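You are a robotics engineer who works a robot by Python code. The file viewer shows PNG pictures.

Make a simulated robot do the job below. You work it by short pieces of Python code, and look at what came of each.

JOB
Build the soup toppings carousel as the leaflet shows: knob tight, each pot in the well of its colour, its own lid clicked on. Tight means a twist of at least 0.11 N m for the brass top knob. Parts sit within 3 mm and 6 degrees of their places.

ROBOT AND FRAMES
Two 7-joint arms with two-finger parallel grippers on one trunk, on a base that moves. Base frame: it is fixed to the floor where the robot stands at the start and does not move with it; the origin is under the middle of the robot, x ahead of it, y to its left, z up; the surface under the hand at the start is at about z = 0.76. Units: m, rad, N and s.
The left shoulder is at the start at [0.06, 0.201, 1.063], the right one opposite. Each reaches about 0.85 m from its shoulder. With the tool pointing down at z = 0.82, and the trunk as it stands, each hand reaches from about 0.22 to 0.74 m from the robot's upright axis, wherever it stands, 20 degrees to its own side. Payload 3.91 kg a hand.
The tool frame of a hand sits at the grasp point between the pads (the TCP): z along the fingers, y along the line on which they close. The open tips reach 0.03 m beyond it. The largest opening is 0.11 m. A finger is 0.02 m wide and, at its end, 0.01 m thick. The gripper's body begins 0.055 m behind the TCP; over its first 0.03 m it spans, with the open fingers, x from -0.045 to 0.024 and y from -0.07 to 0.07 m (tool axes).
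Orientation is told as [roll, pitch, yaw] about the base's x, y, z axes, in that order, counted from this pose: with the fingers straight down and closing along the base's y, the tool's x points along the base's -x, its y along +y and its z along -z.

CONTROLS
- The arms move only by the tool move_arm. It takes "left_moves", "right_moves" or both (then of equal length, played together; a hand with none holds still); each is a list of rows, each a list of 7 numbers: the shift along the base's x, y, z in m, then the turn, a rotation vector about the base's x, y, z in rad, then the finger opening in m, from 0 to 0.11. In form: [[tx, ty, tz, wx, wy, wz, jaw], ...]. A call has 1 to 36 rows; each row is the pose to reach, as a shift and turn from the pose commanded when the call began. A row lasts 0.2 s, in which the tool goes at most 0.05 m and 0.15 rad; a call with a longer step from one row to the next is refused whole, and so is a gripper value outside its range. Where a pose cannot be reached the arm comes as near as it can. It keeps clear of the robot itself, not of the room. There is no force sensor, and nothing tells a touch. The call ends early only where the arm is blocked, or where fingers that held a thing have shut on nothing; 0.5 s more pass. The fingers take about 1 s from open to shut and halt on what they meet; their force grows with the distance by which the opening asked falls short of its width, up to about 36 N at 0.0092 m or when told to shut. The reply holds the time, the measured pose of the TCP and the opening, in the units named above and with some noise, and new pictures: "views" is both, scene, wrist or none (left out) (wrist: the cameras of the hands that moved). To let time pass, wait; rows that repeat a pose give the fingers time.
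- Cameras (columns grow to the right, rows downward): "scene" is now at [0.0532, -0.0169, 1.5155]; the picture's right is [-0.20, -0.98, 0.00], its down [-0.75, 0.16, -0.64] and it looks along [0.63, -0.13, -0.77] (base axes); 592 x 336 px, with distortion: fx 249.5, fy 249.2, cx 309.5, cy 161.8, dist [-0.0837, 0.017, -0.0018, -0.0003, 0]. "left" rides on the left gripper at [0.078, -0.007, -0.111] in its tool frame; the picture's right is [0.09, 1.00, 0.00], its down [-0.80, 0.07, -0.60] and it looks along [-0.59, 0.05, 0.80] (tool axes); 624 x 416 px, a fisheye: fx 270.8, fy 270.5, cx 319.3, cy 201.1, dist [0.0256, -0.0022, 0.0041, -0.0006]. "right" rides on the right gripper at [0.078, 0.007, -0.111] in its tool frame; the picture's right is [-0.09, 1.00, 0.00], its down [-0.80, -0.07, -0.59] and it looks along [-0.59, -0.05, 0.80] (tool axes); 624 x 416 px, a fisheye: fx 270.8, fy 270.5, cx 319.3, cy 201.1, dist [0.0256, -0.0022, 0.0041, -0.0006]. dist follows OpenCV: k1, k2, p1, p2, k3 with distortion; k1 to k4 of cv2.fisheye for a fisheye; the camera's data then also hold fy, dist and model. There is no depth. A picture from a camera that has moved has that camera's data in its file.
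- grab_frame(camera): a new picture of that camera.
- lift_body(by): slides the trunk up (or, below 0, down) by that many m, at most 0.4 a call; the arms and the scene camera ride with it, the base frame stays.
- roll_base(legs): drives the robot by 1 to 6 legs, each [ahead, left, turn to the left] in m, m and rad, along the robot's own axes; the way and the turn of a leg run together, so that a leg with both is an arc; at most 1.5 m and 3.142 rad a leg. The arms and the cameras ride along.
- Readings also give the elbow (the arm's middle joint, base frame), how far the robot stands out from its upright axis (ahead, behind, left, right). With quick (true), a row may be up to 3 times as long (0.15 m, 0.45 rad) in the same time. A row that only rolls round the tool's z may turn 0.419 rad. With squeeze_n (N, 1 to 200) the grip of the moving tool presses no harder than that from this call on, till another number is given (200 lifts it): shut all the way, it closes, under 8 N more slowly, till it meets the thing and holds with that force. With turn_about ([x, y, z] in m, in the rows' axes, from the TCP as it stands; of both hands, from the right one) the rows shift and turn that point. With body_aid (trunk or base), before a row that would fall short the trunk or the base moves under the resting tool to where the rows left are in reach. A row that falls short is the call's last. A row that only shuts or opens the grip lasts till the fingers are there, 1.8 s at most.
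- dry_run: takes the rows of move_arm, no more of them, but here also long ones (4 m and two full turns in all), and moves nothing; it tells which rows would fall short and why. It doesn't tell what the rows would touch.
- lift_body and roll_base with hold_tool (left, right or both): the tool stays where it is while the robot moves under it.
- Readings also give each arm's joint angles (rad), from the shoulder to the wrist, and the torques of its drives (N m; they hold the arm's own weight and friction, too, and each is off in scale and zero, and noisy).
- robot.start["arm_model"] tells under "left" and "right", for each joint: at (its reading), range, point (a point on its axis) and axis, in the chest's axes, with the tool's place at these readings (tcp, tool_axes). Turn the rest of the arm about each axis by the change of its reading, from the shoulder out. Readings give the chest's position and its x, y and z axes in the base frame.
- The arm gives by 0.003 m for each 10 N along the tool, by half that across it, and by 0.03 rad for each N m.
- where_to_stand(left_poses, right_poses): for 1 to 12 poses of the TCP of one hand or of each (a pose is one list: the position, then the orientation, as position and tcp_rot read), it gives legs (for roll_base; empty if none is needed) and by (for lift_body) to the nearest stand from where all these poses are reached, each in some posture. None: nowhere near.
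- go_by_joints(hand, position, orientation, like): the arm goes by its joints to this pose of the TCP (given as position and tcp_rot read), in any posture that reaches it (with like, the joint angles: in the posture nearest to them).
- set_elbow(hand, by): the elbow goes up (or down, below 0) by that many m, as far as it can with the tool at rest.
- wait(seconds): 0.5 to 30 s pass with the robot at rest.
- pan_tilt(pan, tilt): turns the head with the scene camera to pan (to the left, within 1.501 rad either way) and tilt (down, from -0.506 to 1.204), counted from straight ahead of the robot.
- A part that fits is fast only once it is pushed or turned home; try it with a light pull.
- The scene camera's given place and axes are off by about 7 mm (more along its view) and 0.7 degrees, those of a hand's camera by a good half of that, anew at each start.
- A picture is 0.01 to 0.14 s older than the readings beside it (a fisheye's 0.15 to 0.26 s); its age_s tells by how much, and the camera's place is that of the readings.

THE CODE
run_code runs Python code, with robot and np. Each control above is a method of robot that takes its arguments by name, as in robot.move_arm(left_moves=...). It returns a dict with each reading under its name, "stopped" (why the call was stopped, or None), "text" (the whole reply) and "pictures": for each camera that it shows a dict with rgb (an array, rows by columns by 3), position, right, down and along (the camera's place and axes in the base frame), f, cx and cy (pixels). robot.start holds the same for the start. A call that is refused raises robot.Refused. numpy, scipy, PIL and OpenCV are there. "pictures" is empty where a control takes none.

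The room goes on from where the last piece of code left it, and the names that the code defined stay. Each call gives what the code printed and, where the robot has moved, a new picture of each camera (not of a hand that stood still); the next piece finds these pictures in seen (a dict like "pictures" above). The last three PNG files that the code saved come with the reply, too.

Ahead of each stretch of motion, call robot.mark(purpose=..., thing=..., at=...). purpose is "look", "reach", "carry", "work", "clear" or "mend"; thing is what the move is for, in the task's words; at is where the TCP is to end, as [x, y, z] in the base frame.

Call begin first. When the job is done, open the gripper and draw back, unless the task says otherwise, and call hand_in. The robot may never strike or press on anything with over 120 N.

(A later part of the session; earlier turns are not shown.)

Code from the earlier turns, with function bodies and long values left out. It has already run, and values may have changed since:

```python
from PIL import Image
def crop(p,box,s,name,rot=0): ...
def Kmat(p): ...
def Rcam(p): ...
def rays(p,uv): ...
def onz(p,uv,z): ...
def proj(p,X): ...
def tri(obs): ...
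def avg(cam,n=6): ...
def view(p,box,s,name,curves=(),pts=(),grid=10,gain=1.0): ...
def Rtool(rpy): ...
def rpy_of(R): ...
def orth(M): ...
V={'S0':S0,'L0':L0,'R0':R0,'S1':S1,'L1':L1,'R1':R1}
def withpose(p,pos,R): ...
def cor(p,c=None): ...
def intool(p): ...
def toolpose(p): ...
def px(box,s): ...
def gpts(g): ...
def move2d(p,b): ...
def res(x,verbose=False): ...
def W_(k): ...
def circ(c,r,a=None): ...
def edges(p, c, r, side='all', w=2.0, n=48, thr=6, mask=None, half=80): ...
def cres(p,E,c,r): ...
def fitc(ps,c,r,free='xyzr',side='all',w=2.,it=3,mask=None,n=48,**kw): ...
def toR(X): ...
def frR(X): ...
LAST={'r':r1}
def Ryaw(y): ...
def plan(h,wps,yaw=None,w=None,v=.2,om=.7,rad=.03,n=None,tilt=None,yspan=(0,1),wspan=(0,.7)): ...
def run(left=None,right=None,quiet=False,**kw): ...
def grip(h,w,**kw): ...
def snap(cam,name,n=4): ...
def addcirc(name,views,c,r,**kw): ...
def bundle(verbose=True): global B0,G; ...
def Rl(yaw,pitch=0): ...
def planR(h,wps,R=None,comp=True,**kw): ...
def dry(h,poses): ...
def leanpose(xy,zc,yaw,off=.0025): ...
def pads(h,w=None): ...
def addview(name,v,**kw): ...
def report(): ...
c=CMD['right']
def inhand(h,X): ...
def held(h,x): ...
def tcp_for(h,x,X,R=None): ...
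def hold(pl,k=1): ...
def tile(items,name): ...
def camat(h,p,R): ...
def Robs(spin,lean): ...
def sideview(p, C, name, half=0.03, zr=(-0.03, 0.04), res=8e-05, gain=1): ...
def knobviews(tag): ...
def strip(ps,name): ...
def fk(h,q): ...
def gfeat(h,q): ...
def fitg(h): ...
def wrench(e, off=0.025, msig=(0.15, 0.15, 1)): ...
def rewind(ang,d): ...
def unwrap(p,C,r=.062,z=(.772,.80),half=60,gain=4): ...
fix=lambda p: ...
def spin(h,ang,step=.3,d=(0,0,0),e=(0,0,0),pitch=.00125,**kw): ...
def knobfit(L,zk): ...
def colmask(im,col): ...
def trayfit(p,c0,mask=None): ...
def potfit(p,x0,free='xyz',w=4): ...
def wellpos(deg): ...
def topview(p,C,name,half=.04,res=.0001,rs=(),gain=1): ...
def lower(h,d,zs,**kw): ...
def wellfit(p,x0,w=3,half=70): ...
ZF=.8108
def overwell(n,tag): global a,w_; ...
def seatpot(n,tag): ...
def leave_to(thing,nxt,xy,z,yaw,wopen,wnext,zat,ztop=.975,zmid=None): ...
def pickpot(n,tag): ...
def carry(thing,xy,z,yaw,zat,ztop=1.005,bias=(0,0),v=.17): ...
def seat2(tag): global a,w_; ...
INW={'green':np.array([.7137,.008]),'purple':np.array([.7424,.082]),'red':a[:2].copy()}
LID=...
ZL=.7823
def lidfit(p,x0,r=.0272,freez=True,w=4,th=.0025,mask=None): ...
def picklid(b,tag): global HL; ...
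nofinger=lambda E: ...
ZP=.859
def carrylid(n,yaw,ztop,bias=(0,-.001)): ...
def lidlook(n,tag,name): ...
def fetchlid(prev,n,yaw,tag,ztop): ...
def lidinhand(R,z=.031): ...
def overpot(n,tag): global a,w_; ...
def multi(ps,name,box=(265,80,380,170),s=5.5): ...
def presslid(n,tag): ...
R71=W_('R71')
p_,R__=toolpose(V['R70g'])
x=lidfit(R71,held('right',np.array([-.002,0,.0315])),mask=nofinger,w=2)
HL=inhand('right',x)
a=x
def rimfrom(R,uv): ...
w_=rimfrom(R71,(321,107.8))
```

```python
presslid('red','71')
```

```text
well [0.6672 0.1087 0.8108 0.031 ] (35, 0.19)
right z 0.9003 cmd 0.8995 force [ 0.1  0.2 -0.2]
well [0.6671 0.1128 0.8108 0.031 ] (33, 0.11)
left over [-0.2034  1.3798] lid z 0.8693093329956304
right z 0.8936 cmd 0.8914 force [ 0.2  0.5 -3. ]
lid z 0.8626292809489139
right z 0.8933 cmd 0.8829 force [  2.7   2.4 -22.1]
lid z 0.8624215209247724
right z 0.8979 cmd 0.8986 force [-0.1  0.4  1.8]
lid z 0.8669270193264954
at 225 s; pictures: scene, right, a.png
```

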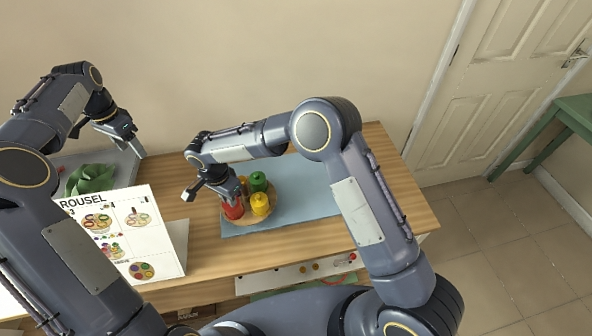

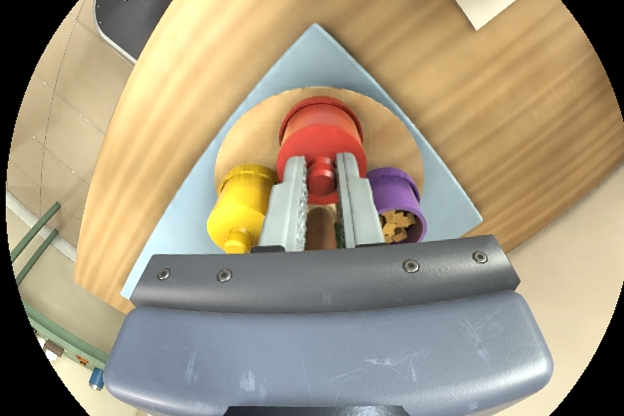

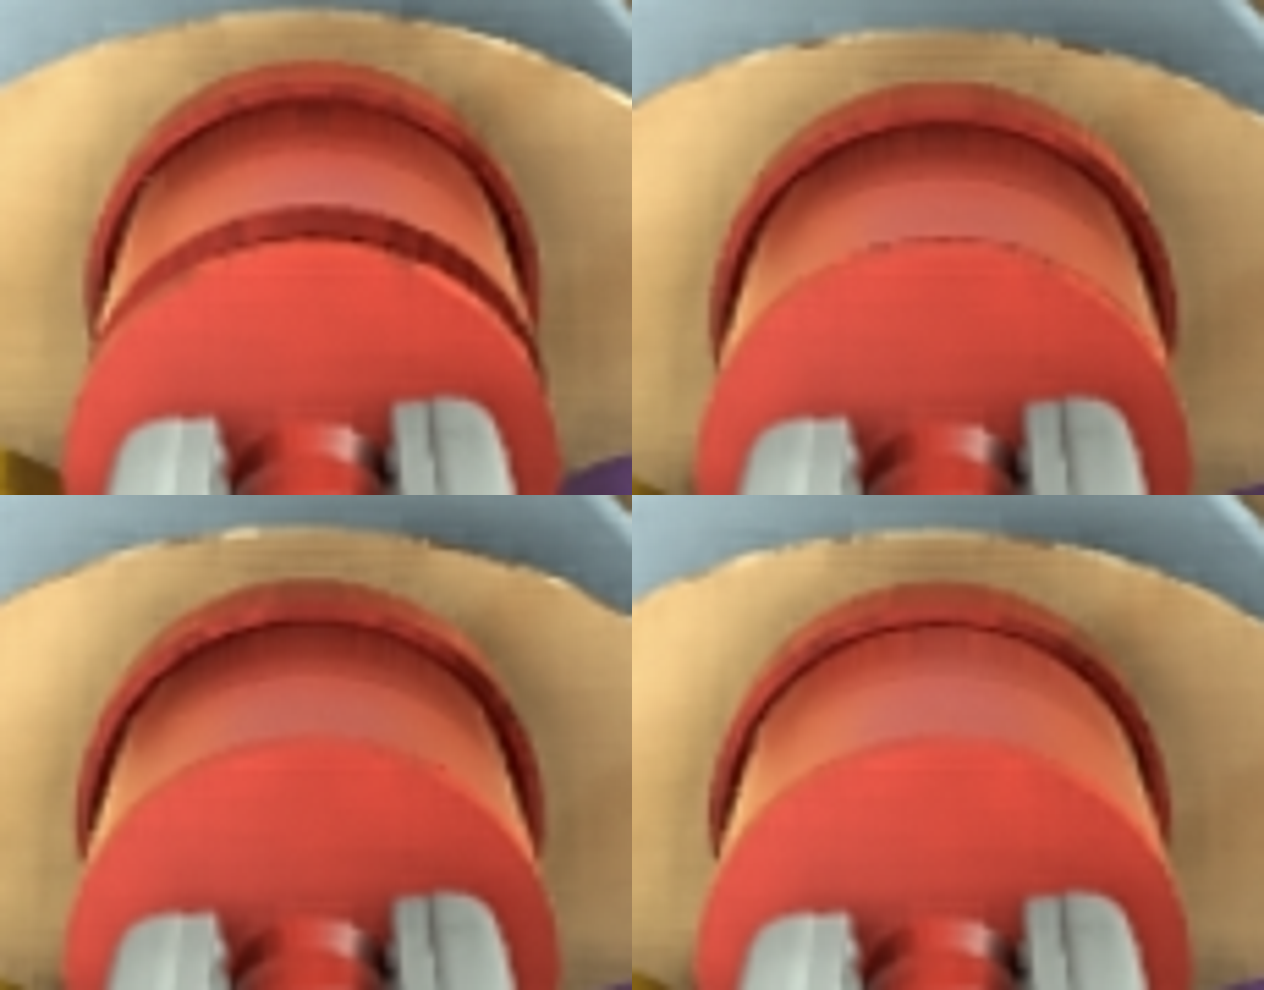

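```python
f=lower('right',(0,0),(-.004,-.007))
def fetchlid(prev,n,yaw,tag,ztop):
    leave_to(prev+" lid",n+" lid",LID[n],.84,yaw,.033,.036,.8145,ztop=ztop)
    R=snap('right','R'+tag);b=lidfit(R,[*LID[n][:2],ZL],w=6)
    view(R,(260,90,390,210),5,'a.png',curves=[circ(b,.0272)]+pads('right'))
    assert lidfit.q[0]>45 and lidfit.q[1]<.45 and abs(b[2]-ZL)<.003
    b[2]=(b[2]+ZL)/2
    picklid(b,tag+'g')
fetchlid('red','purple',-68,'72',.98)
```

```text
right z 0.8943 cmd 0.8916 force [ 0.3  0.9 -3.4]
open 0.0329
right t 230.3 cmd [ 0.7411 -0.3225  0.8375] err mm [-1.1  3.1 -0.5] rot err [-0.0023  0.0024 -0.0018] w 0.0358 
   q [0.126, 1.244, 0.124, 0.689, -0.501, 1.218, 1.279] tau [-7.21, -20.93, 0.83, -4.56, -0.03, -0.15, 0.02] chest [0.1848, 0.1283, 1.0644]
lid [ 0.7371 -0.3201  0.7817] (66, 0.24)
right t 231.6 cmd [ 0.7382 -0.3232  0.8145] err mm [-0.6  1.2 -0.1] rot err [ 0.0009  0.0012 -0.0031] w 0.0328 
   q [0.154, 1.272, 0.161, 0.7, -0.543, 1.187, 1.293] tau [-7.41, -20.93, 1.31, -4.34, -0.03, -0.01, 0.01] chest [0.1848, 0.1282, 1.0639]
[-0.4  0.1  0.1]
[ 0.5  0.5 -2.1] 0.0165
lid [ 0.7375 -0.322   0.7833] (33, 0.26)
in hand [-0.0007 -0.0003  0.0332]
at 233 s; pictures: scene, right, a.png, c.png
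```

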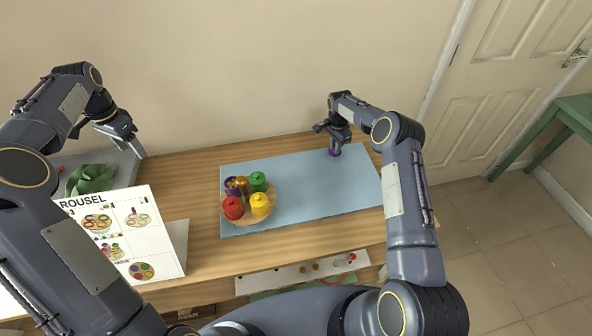

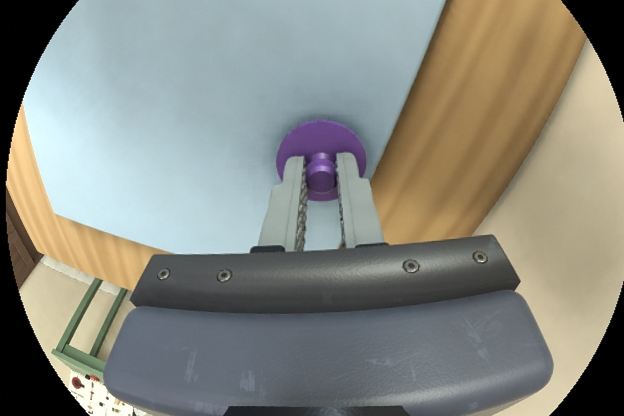

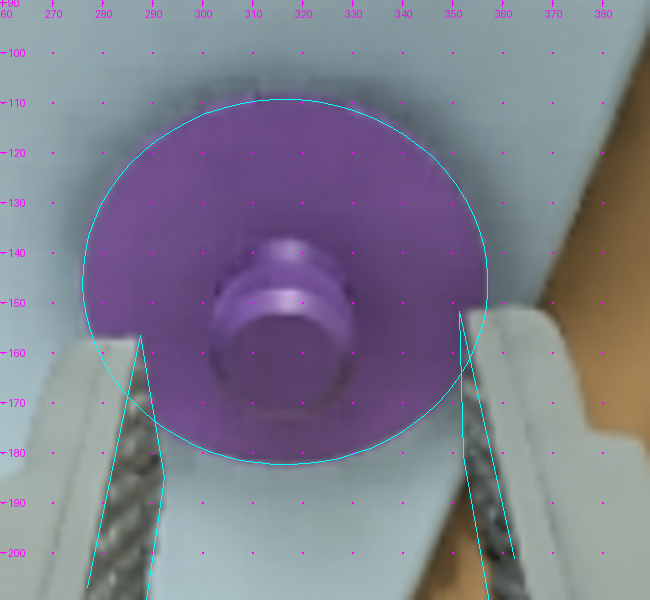

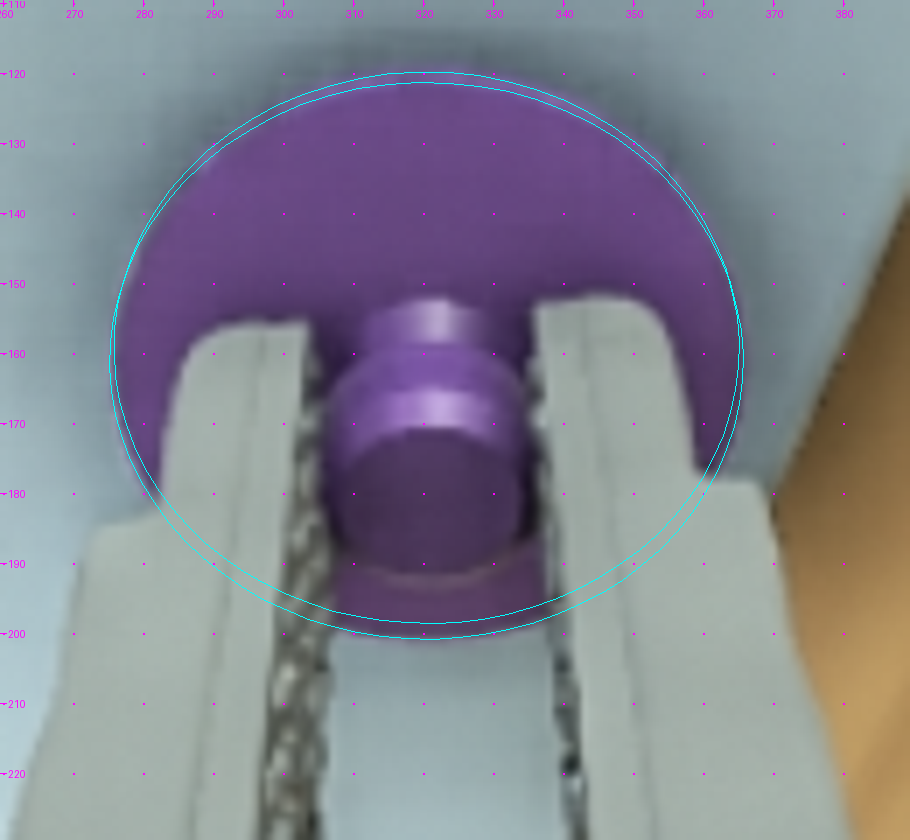

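```python
HL=np.array([.0003,0,.0315])
carrylid('purple',-100,.985,bias=(0,0))
overpot('purple','73')
```

```text
right t 236.4 cmd [0.7427 0.0799 0.91  ] err mm [-1.9  2.  -2. ] rot err [ 0.0019 -0.0004  0.0006] w 0.0165 
   q [-0.559, 1.262, 0.098, 0.878, -0.405, 1.232, 2.522] tau [-6.09, -19.75, 0.86, -5.17, 0.01, -0.17, 0.01] chest [0.1855, 0.1297, 1.063]
lid [0.741  0.0823 0.8771] (38, 0.25)
 in hand [0.0004 0.0001 0.031 ]
rim [0.7433 0.081  0.859 ] (38, 0.53) offset [ 2.3932 -1.2135] height 0.017561927460470916
well [0.7419 0.0809 0.8108 0.031 ] (31, 0.36)
at 236 s; pictures: scene, right, a.png, b.png
```

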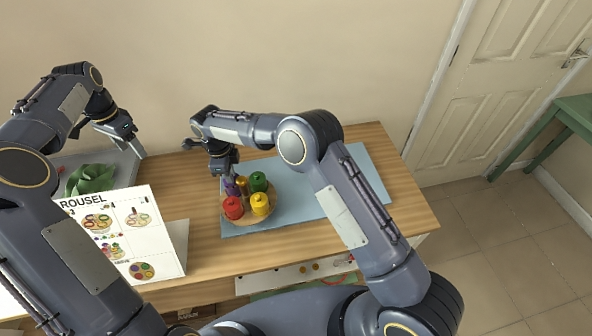

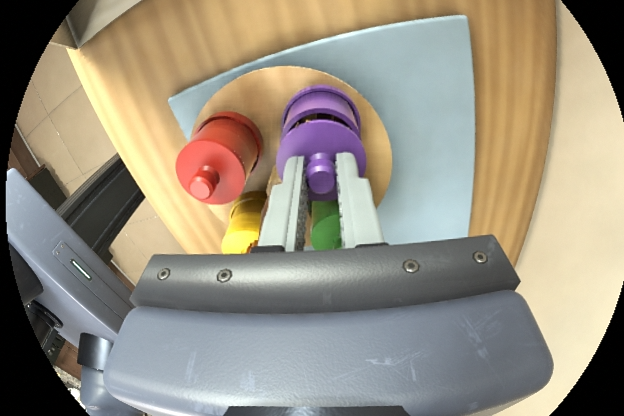

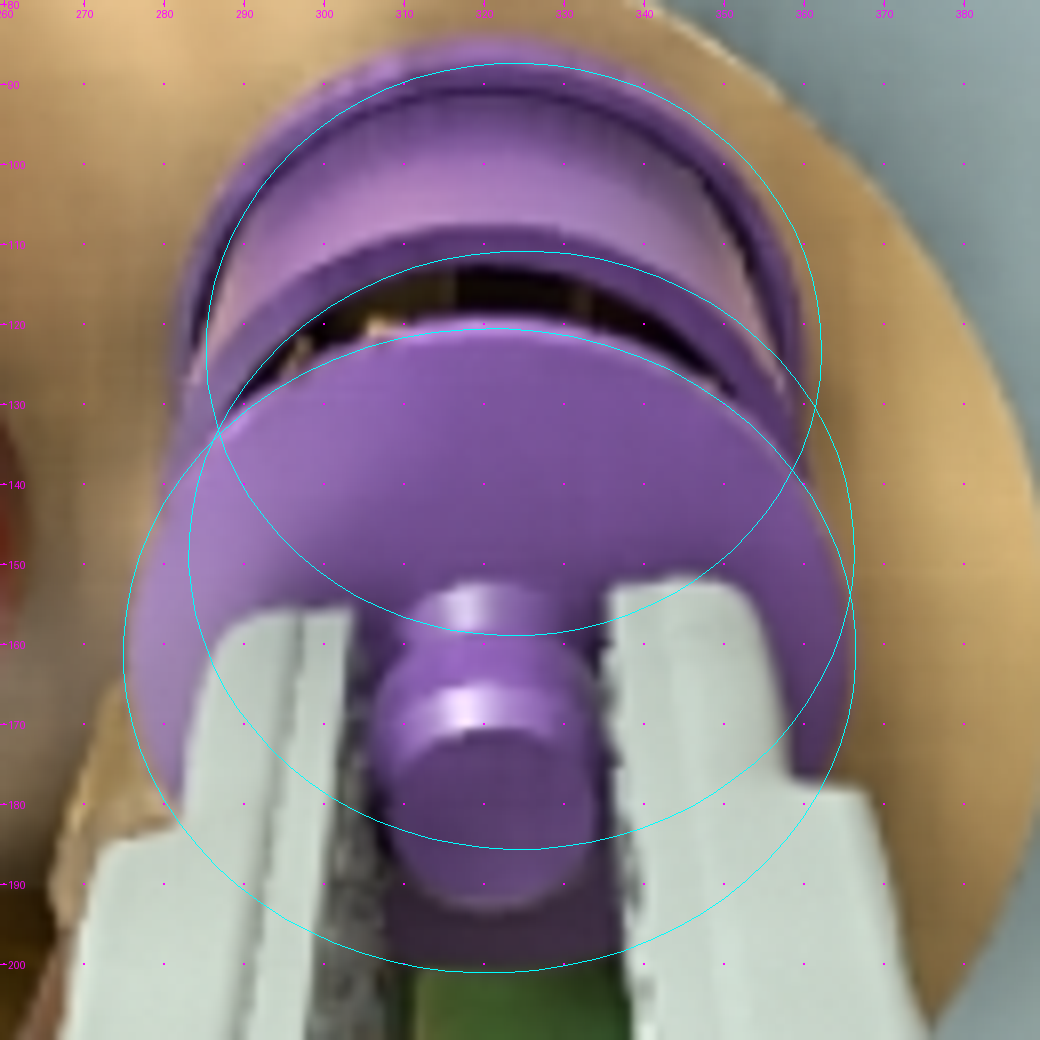

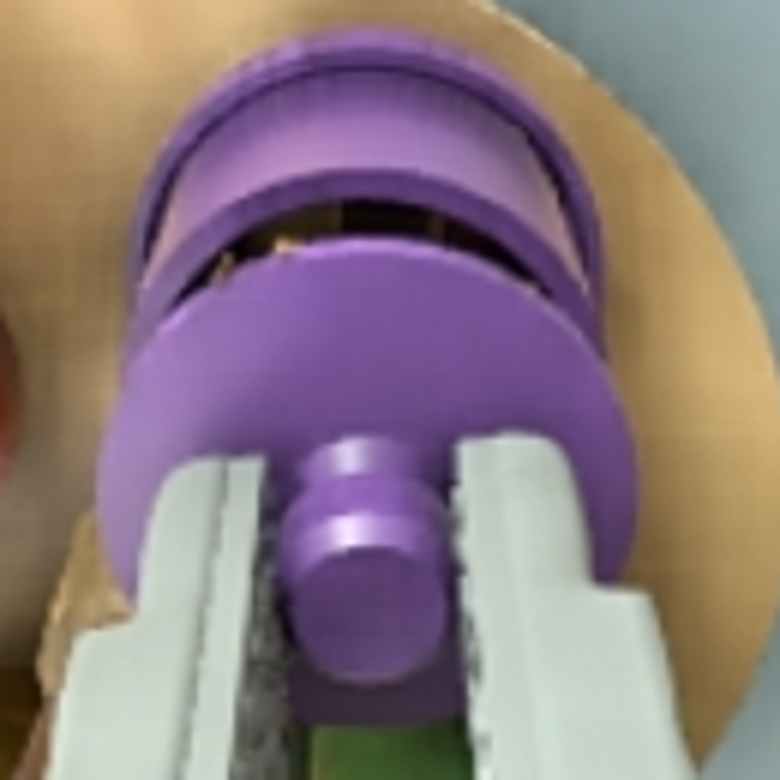

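```python
R73=W_('R73');HL=np.array([.0003,.0001,.0313]);a=held('right',HL)
w_=rimfrom(R73,(320,112.5));q1=fitc.q;x=fitc([R73],w_,.027,free='xy',side='near',half=55,w=1.5,n=96);print(x,fitc.q,(w_-a)*1e3)
view(R73,(260,70,390,210),6,'b.png',curves=[circ(a,.0272),circ(w_,.0235),circ([*w_[:2],ZF],.031)])
if q1[1]<.2 and np.linalg.norm(x[:2]-w_[:2])<.0006: presslid('purple','73')
```

```text
rim [0.742  0.0846 0.859 ] (46, 0.2)
[0.7419 0.0844 0.859  0.027 ] (46, 0.15) [  1.0627   2.4273 -17.7619]
at 236 s; pictures: b.png
```

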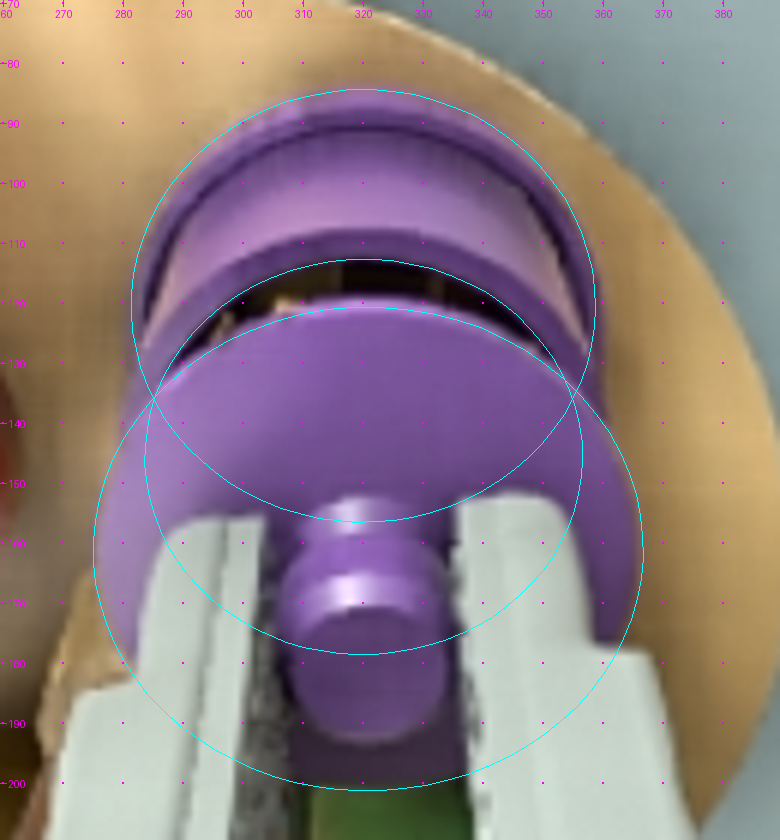

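```python
w_[:2]=x[:2]-[.0002,.0003]
presslid('purple','73')
```

```text
well [0.7414 0.0823 0.8108 0.031 ] (29, 0.2)
right z 0.8992 cmd 0.9018 force [-0.1 -0.1  0.3]
well [0.7414 0.0813 0.8108 0.031 ] (32, 0.23)
left over [-0.9406 -2.0839] lid z 0.8679436407426419
at 237 s; pictures: scene, right, a.png
```

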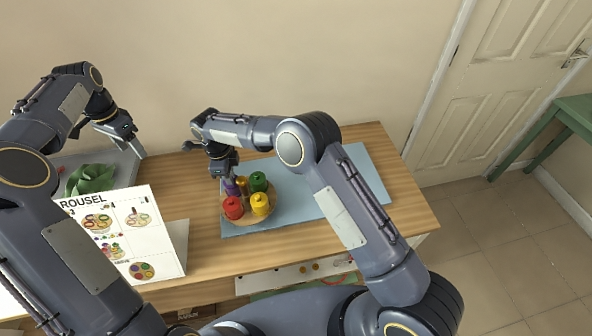

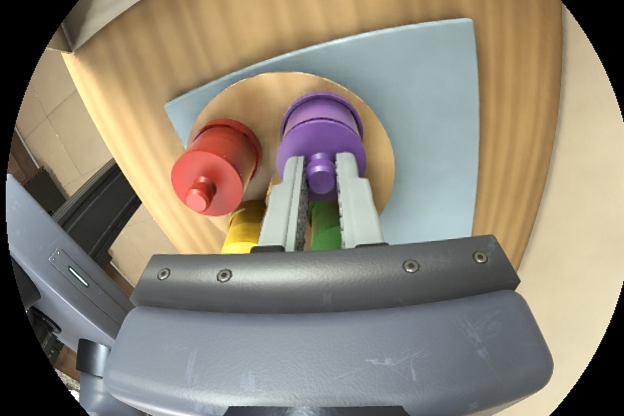

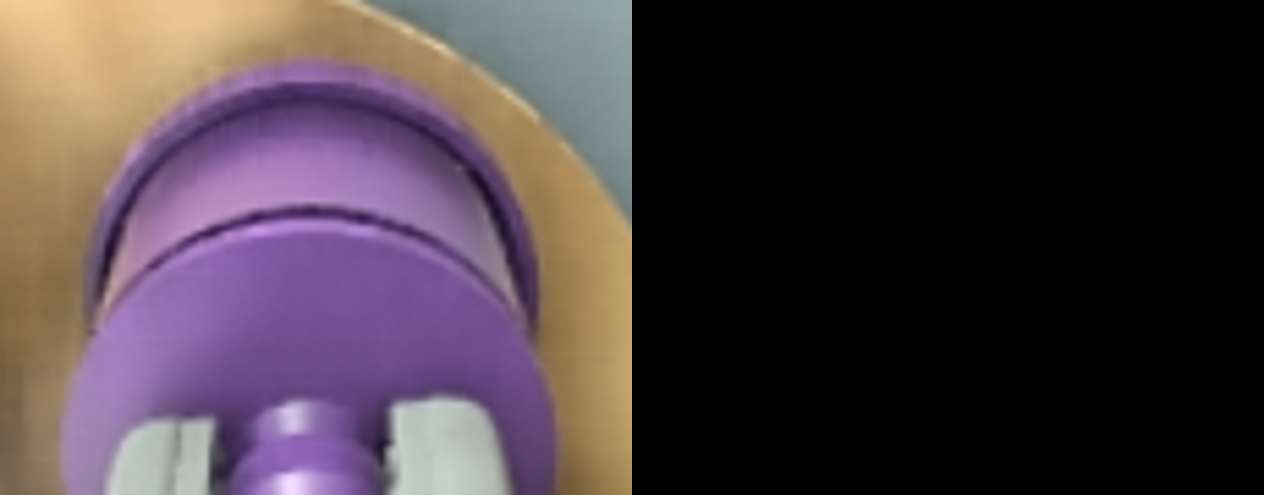

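```python
Rq=W_('R73a');x=held('right',HL);y=fitc([Rq],[.7414,.0824,ZP],.027,free='xy',side='near',half=45,w=1.2,n=96);e=(y[:3]-x)[:2];print(e*1e3,fitc.q)
e=(e+np.array([-.0009,-.0018]))/2;print(e);ps=[Rq]
f=lower('right',e,(-.0005,-.003,-.006,-.0085))
ps.append(snap('right','R73b'));print('lid z',held('right',HL)[2])
if held('right',HL)[2]<.8645 and f[2]>-9:
    robot.mark(purpose="work",thing="purple lid",at=(c['mp']-[0,0,.001]).tolist())
    dz=(-22-f[2])*.00045
    f=lower('right',-f[:2]*.00015,(dz*.35,dz*.7,dz,dz))
    ps.append(snap('right','R73c'));print('lid z',held('right',HL)[2])
    if f[2]<-16:
        up=-f[2]*.00044+.006
        f=lower('right',(0,0),(up*.35,up*.7,up,up))
        ps.append(snap('right','R73d'));print('lid z',held('right',HL)[2])
multi(ps,'a.png')
```

```text
[-1.0415 -1.7668] (48, 0.1)
[-0.001  -0.0018]
right z 0.8955 cmd 0.8933 force [-1.2 -1.  -4.8]
lid z 0.8641702407001458
right z 0.8949 cmd 0.8855 force [  0.7  -0.6 -15.7]
lid z 0.8636072565678251
at 239 s; pictures: scene, right, a.png
```

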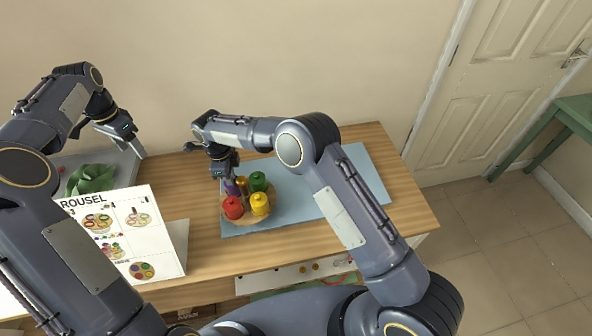

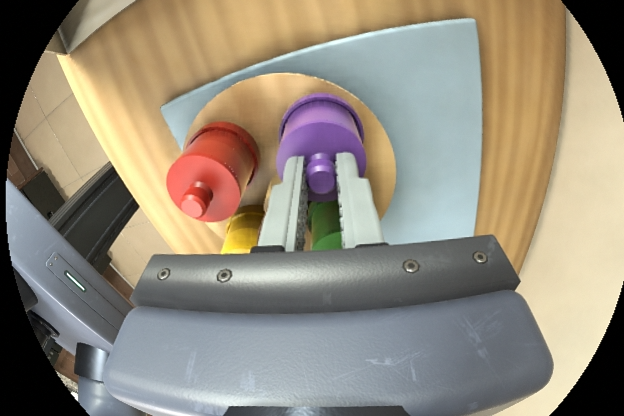

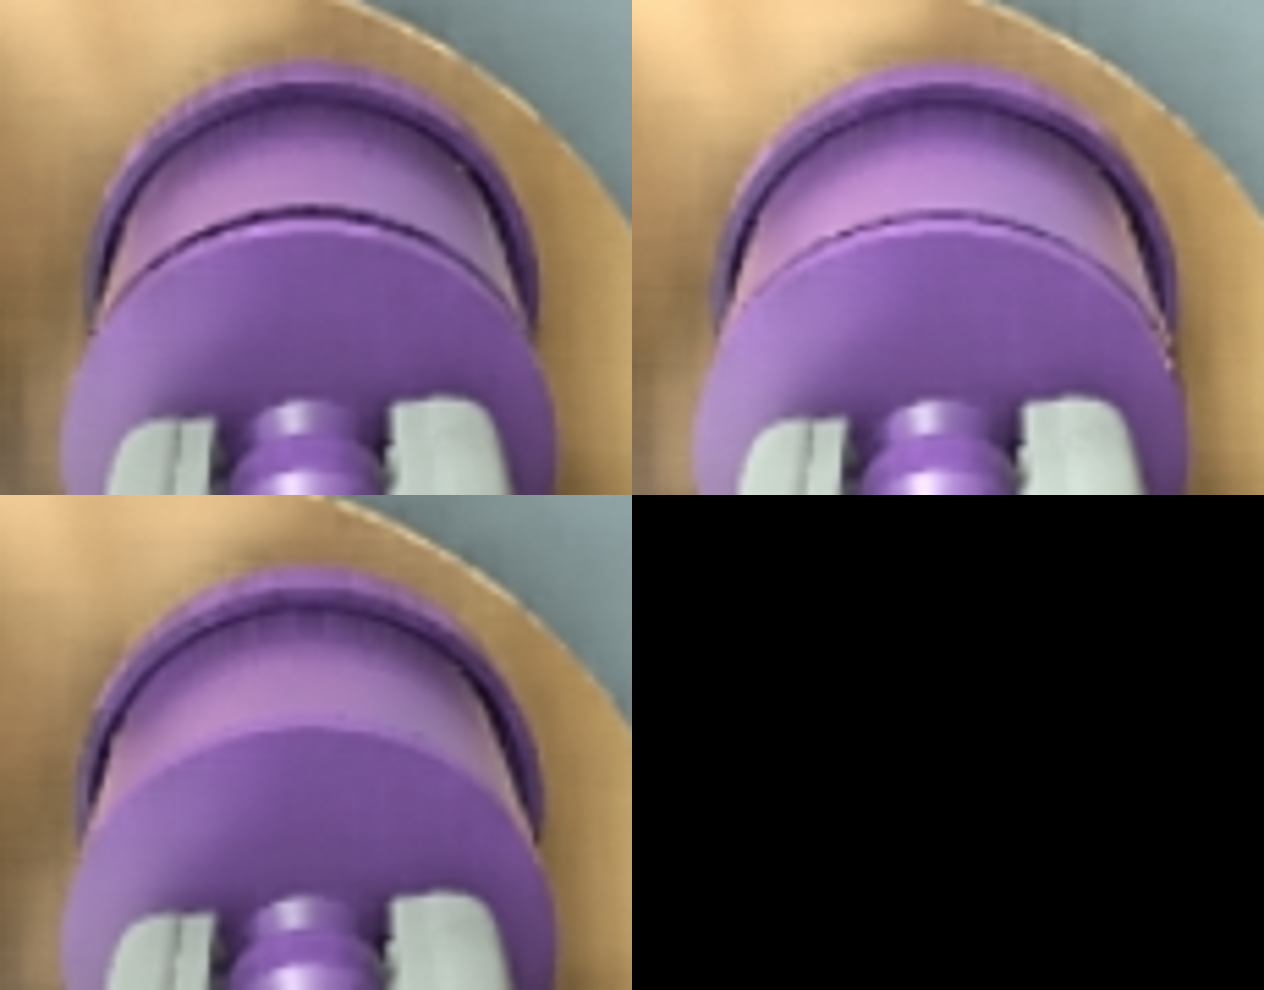

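```python
f=lower('right',(0,0),(-.0028,));ps=ps[-2:]
ps.append(snap('right','R74'))
up=-f[2]*.00044+.006
f=lower('right',(0,0),(up*.35,up*.7,up,up))
ps.append(snap('right','R75'));print('lid z',held('right',HL)[2]);multi(ps,'a.png')
x=held('right',HL);print((wellfit(ps[-1],x,w=1.8)-x)*1e3)
```

```text
right z 0.8938 cmd 0.8827 force [  0.   -2.1 -22.7]
right z 0.8991 cmd 0.8987 force [-0.7 -0.5  1.5]
lid z 0.8677881584099821
well [0.7416 0.0832 0.8108 0.031 ] (33, 0.1)
[ -0.5226  -0.1352 -56.9882]
at 241 s; pictures: scene, right, a.png
```

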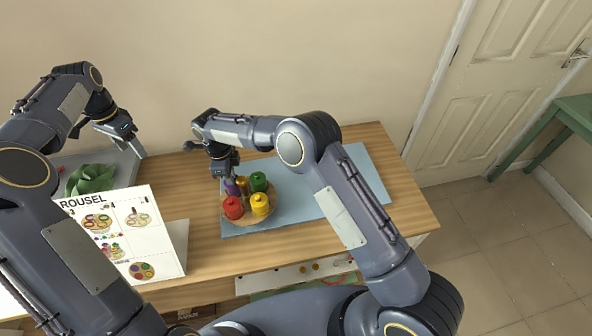

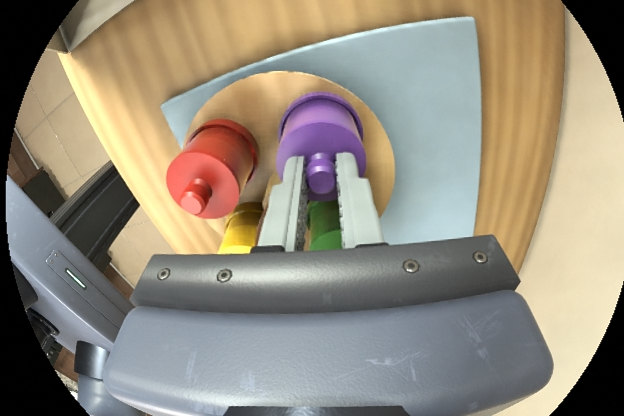

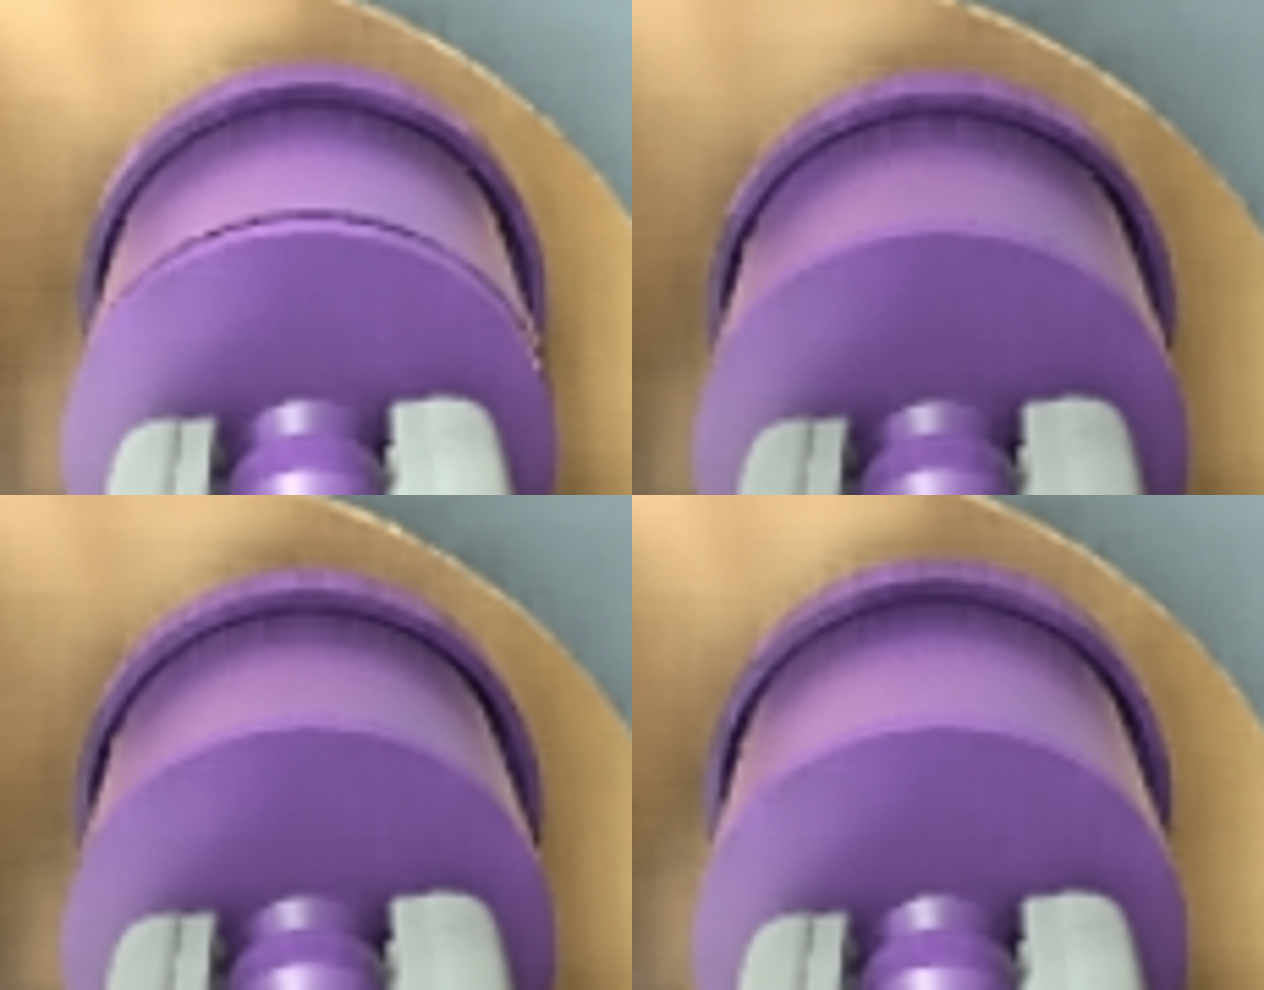

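```python
f=lower('right',(-.0002,0),(-.004,-.007))
pE=frR([.46,-.13,.97])
robot.mark(purpose="clear",thing="purple lid",at=pE.tolist())
run(right=dict(rows=[[0,0,.0015,0,0,0,.033]]*2,dy=0),quiet=True);print(LAST['r']['right_width'])
m=c['mp']
pl=hold(planR('right',[[*m[:2],.985],[*(m[:2]*.5+pE[:2]*.5),.985],pE],Rl(np.radians(-10)),v=.2,om=.6,rad=.03,yspan=(.2,1),w=.11,wspan=(.55,1)))
print(robot.dry_run(right_moves=pl['rows'])['text']);run(right=pl)
RF=snap('right','RF',8);LF=snap('left','LF',8);SF=snap('scene','SF',8)
T=fitc([RF,LF],[.691,.06,ZF],.095,free='xy',side='far',w=2);print('tray',T,fitc.q)
sideview(RF,[.691,.06,.84],'a.png',half=.11,zr=(-.13,.11),res=.0002)
sideview(LF,[.691,.06,.84],'b.png',half=.11,zr=(-.14,.11),res=.00025)
crop(SF,(150,130,420,260),5,'c.png')
```

```text
right z 0.8946 cmd 0.8917 force [ 0.4  0.2 -3.5]
0.0326
every row is in reach
right t 247.8 cmd [ 0.5805 -0.1429  0.9687] err mm [-1.   1.7  0.5] rot err [0.0002 0.0023 0.0032] w 0.1099 
   q [0.03, 0.59, 0.386, 1.733, -0.634, 1.065, 0.853] tau [-5.04, -12.59, 2.52, -4.17, -0.05, -0.12, 0.05] chest [0.1845, 0.1284, 1.0638]
tray [0.69   0.0594 0.8108 0.095 ] (26, 0.37)
at 248 s; pictures: scene, right, a.png, b.png, c.png
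```

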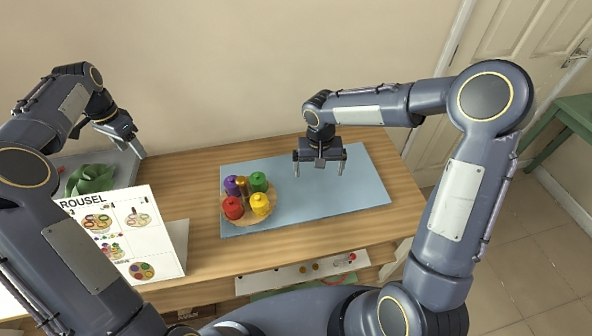

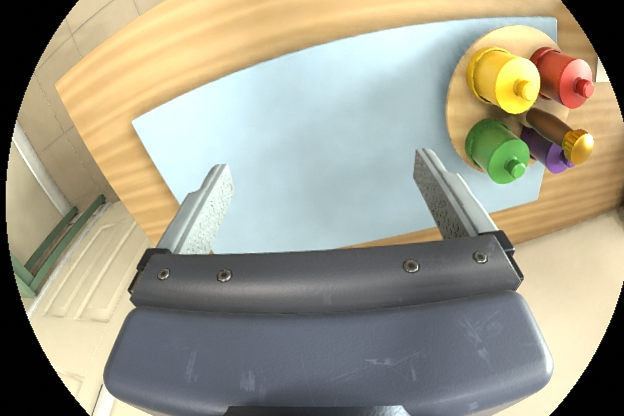

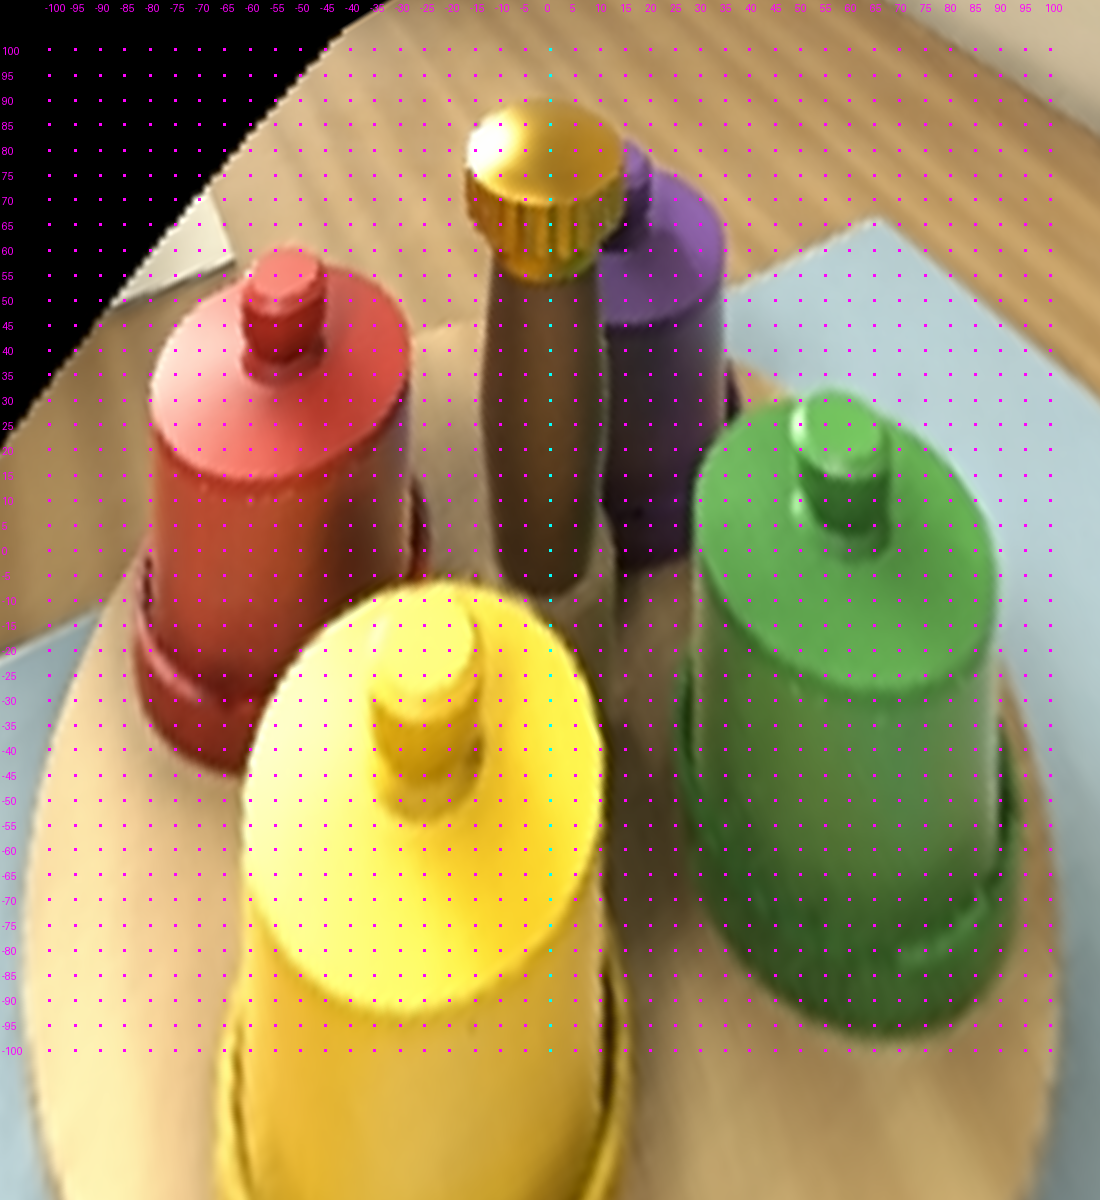

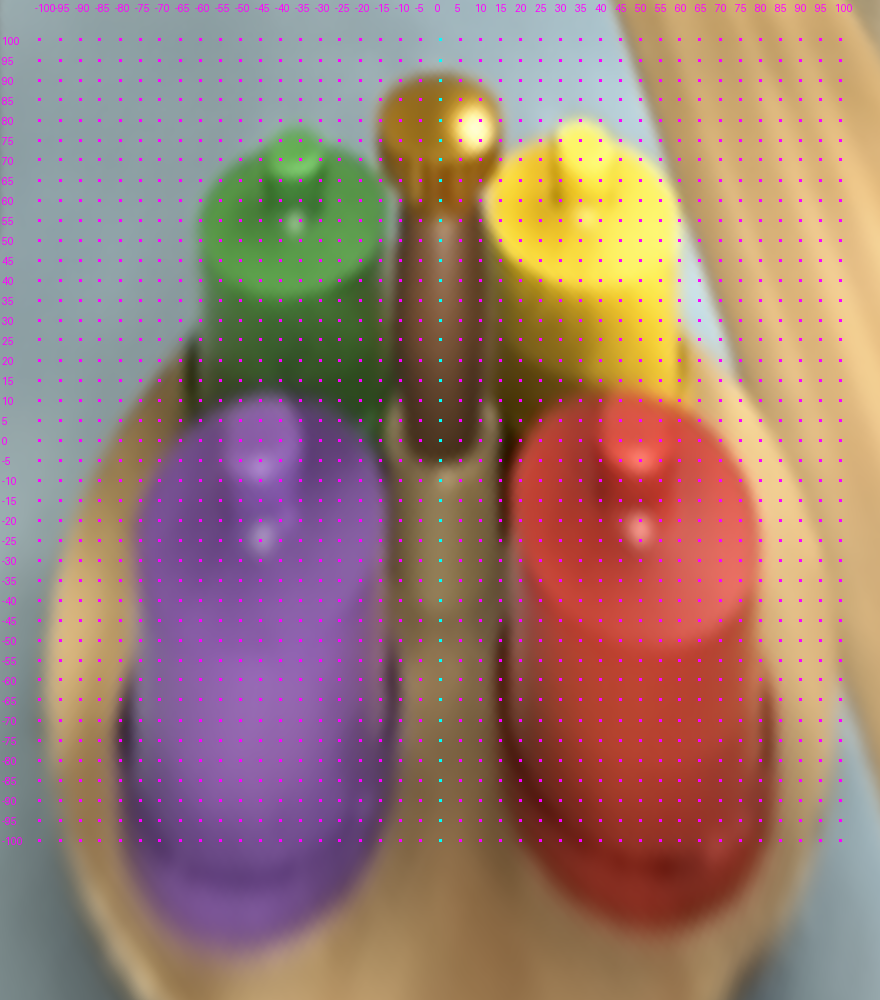

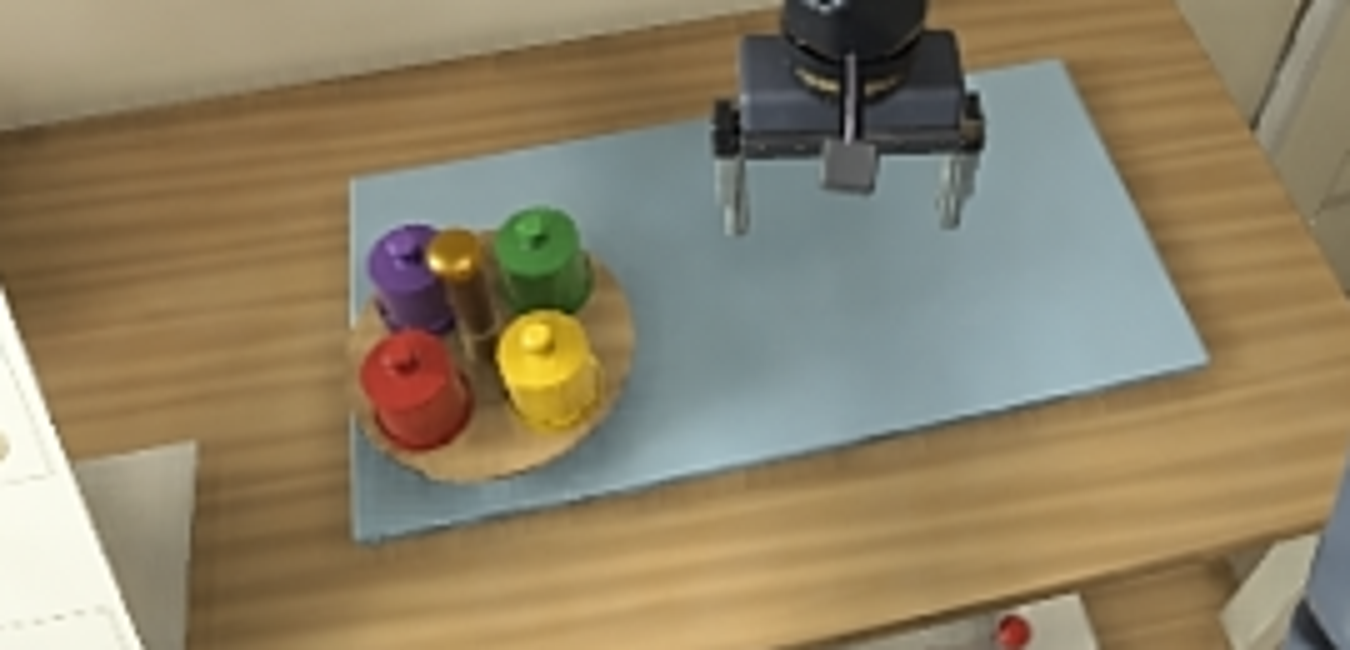

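```python
for n,p in(('yellow',RF),('green',RF),('red',LF),('purple',LF)):
    x=fitc([p],[*INW[n],.862],.0272,free='xy',w=3,n=72,side='far',half=100);q=fitc.q
    y=fitc([p],[*x[:2],ZF],.031,free='xy',w=1.8,n=72,side='near',half=70)
    z=fitc([RF,LF],x[:3],.0272,free='xyz',w=2,n=72,side='far',half=100)
    print(n,'lid-well mm',np.round((x-y)[:2]*1e3,1),q,'lid height',z[2].round(4))
```

```text
yellow lid-well mm [0.1 0.9] (36, 0.1) lid height 0.8636
green lid-well mm [-0.1  0.1] (34, 0.12) lid height 0.8638
red lid-well mm [0.1 0.3] (36, 0.09) lid height 0.8633
purple lid-well mm [-0.7 -0.9] (36, 0.1) lid height 0.8626
at 248 s; pictures: none, as the robot has not moved
```

Request:
hand_in()

```text
Handed in.
```

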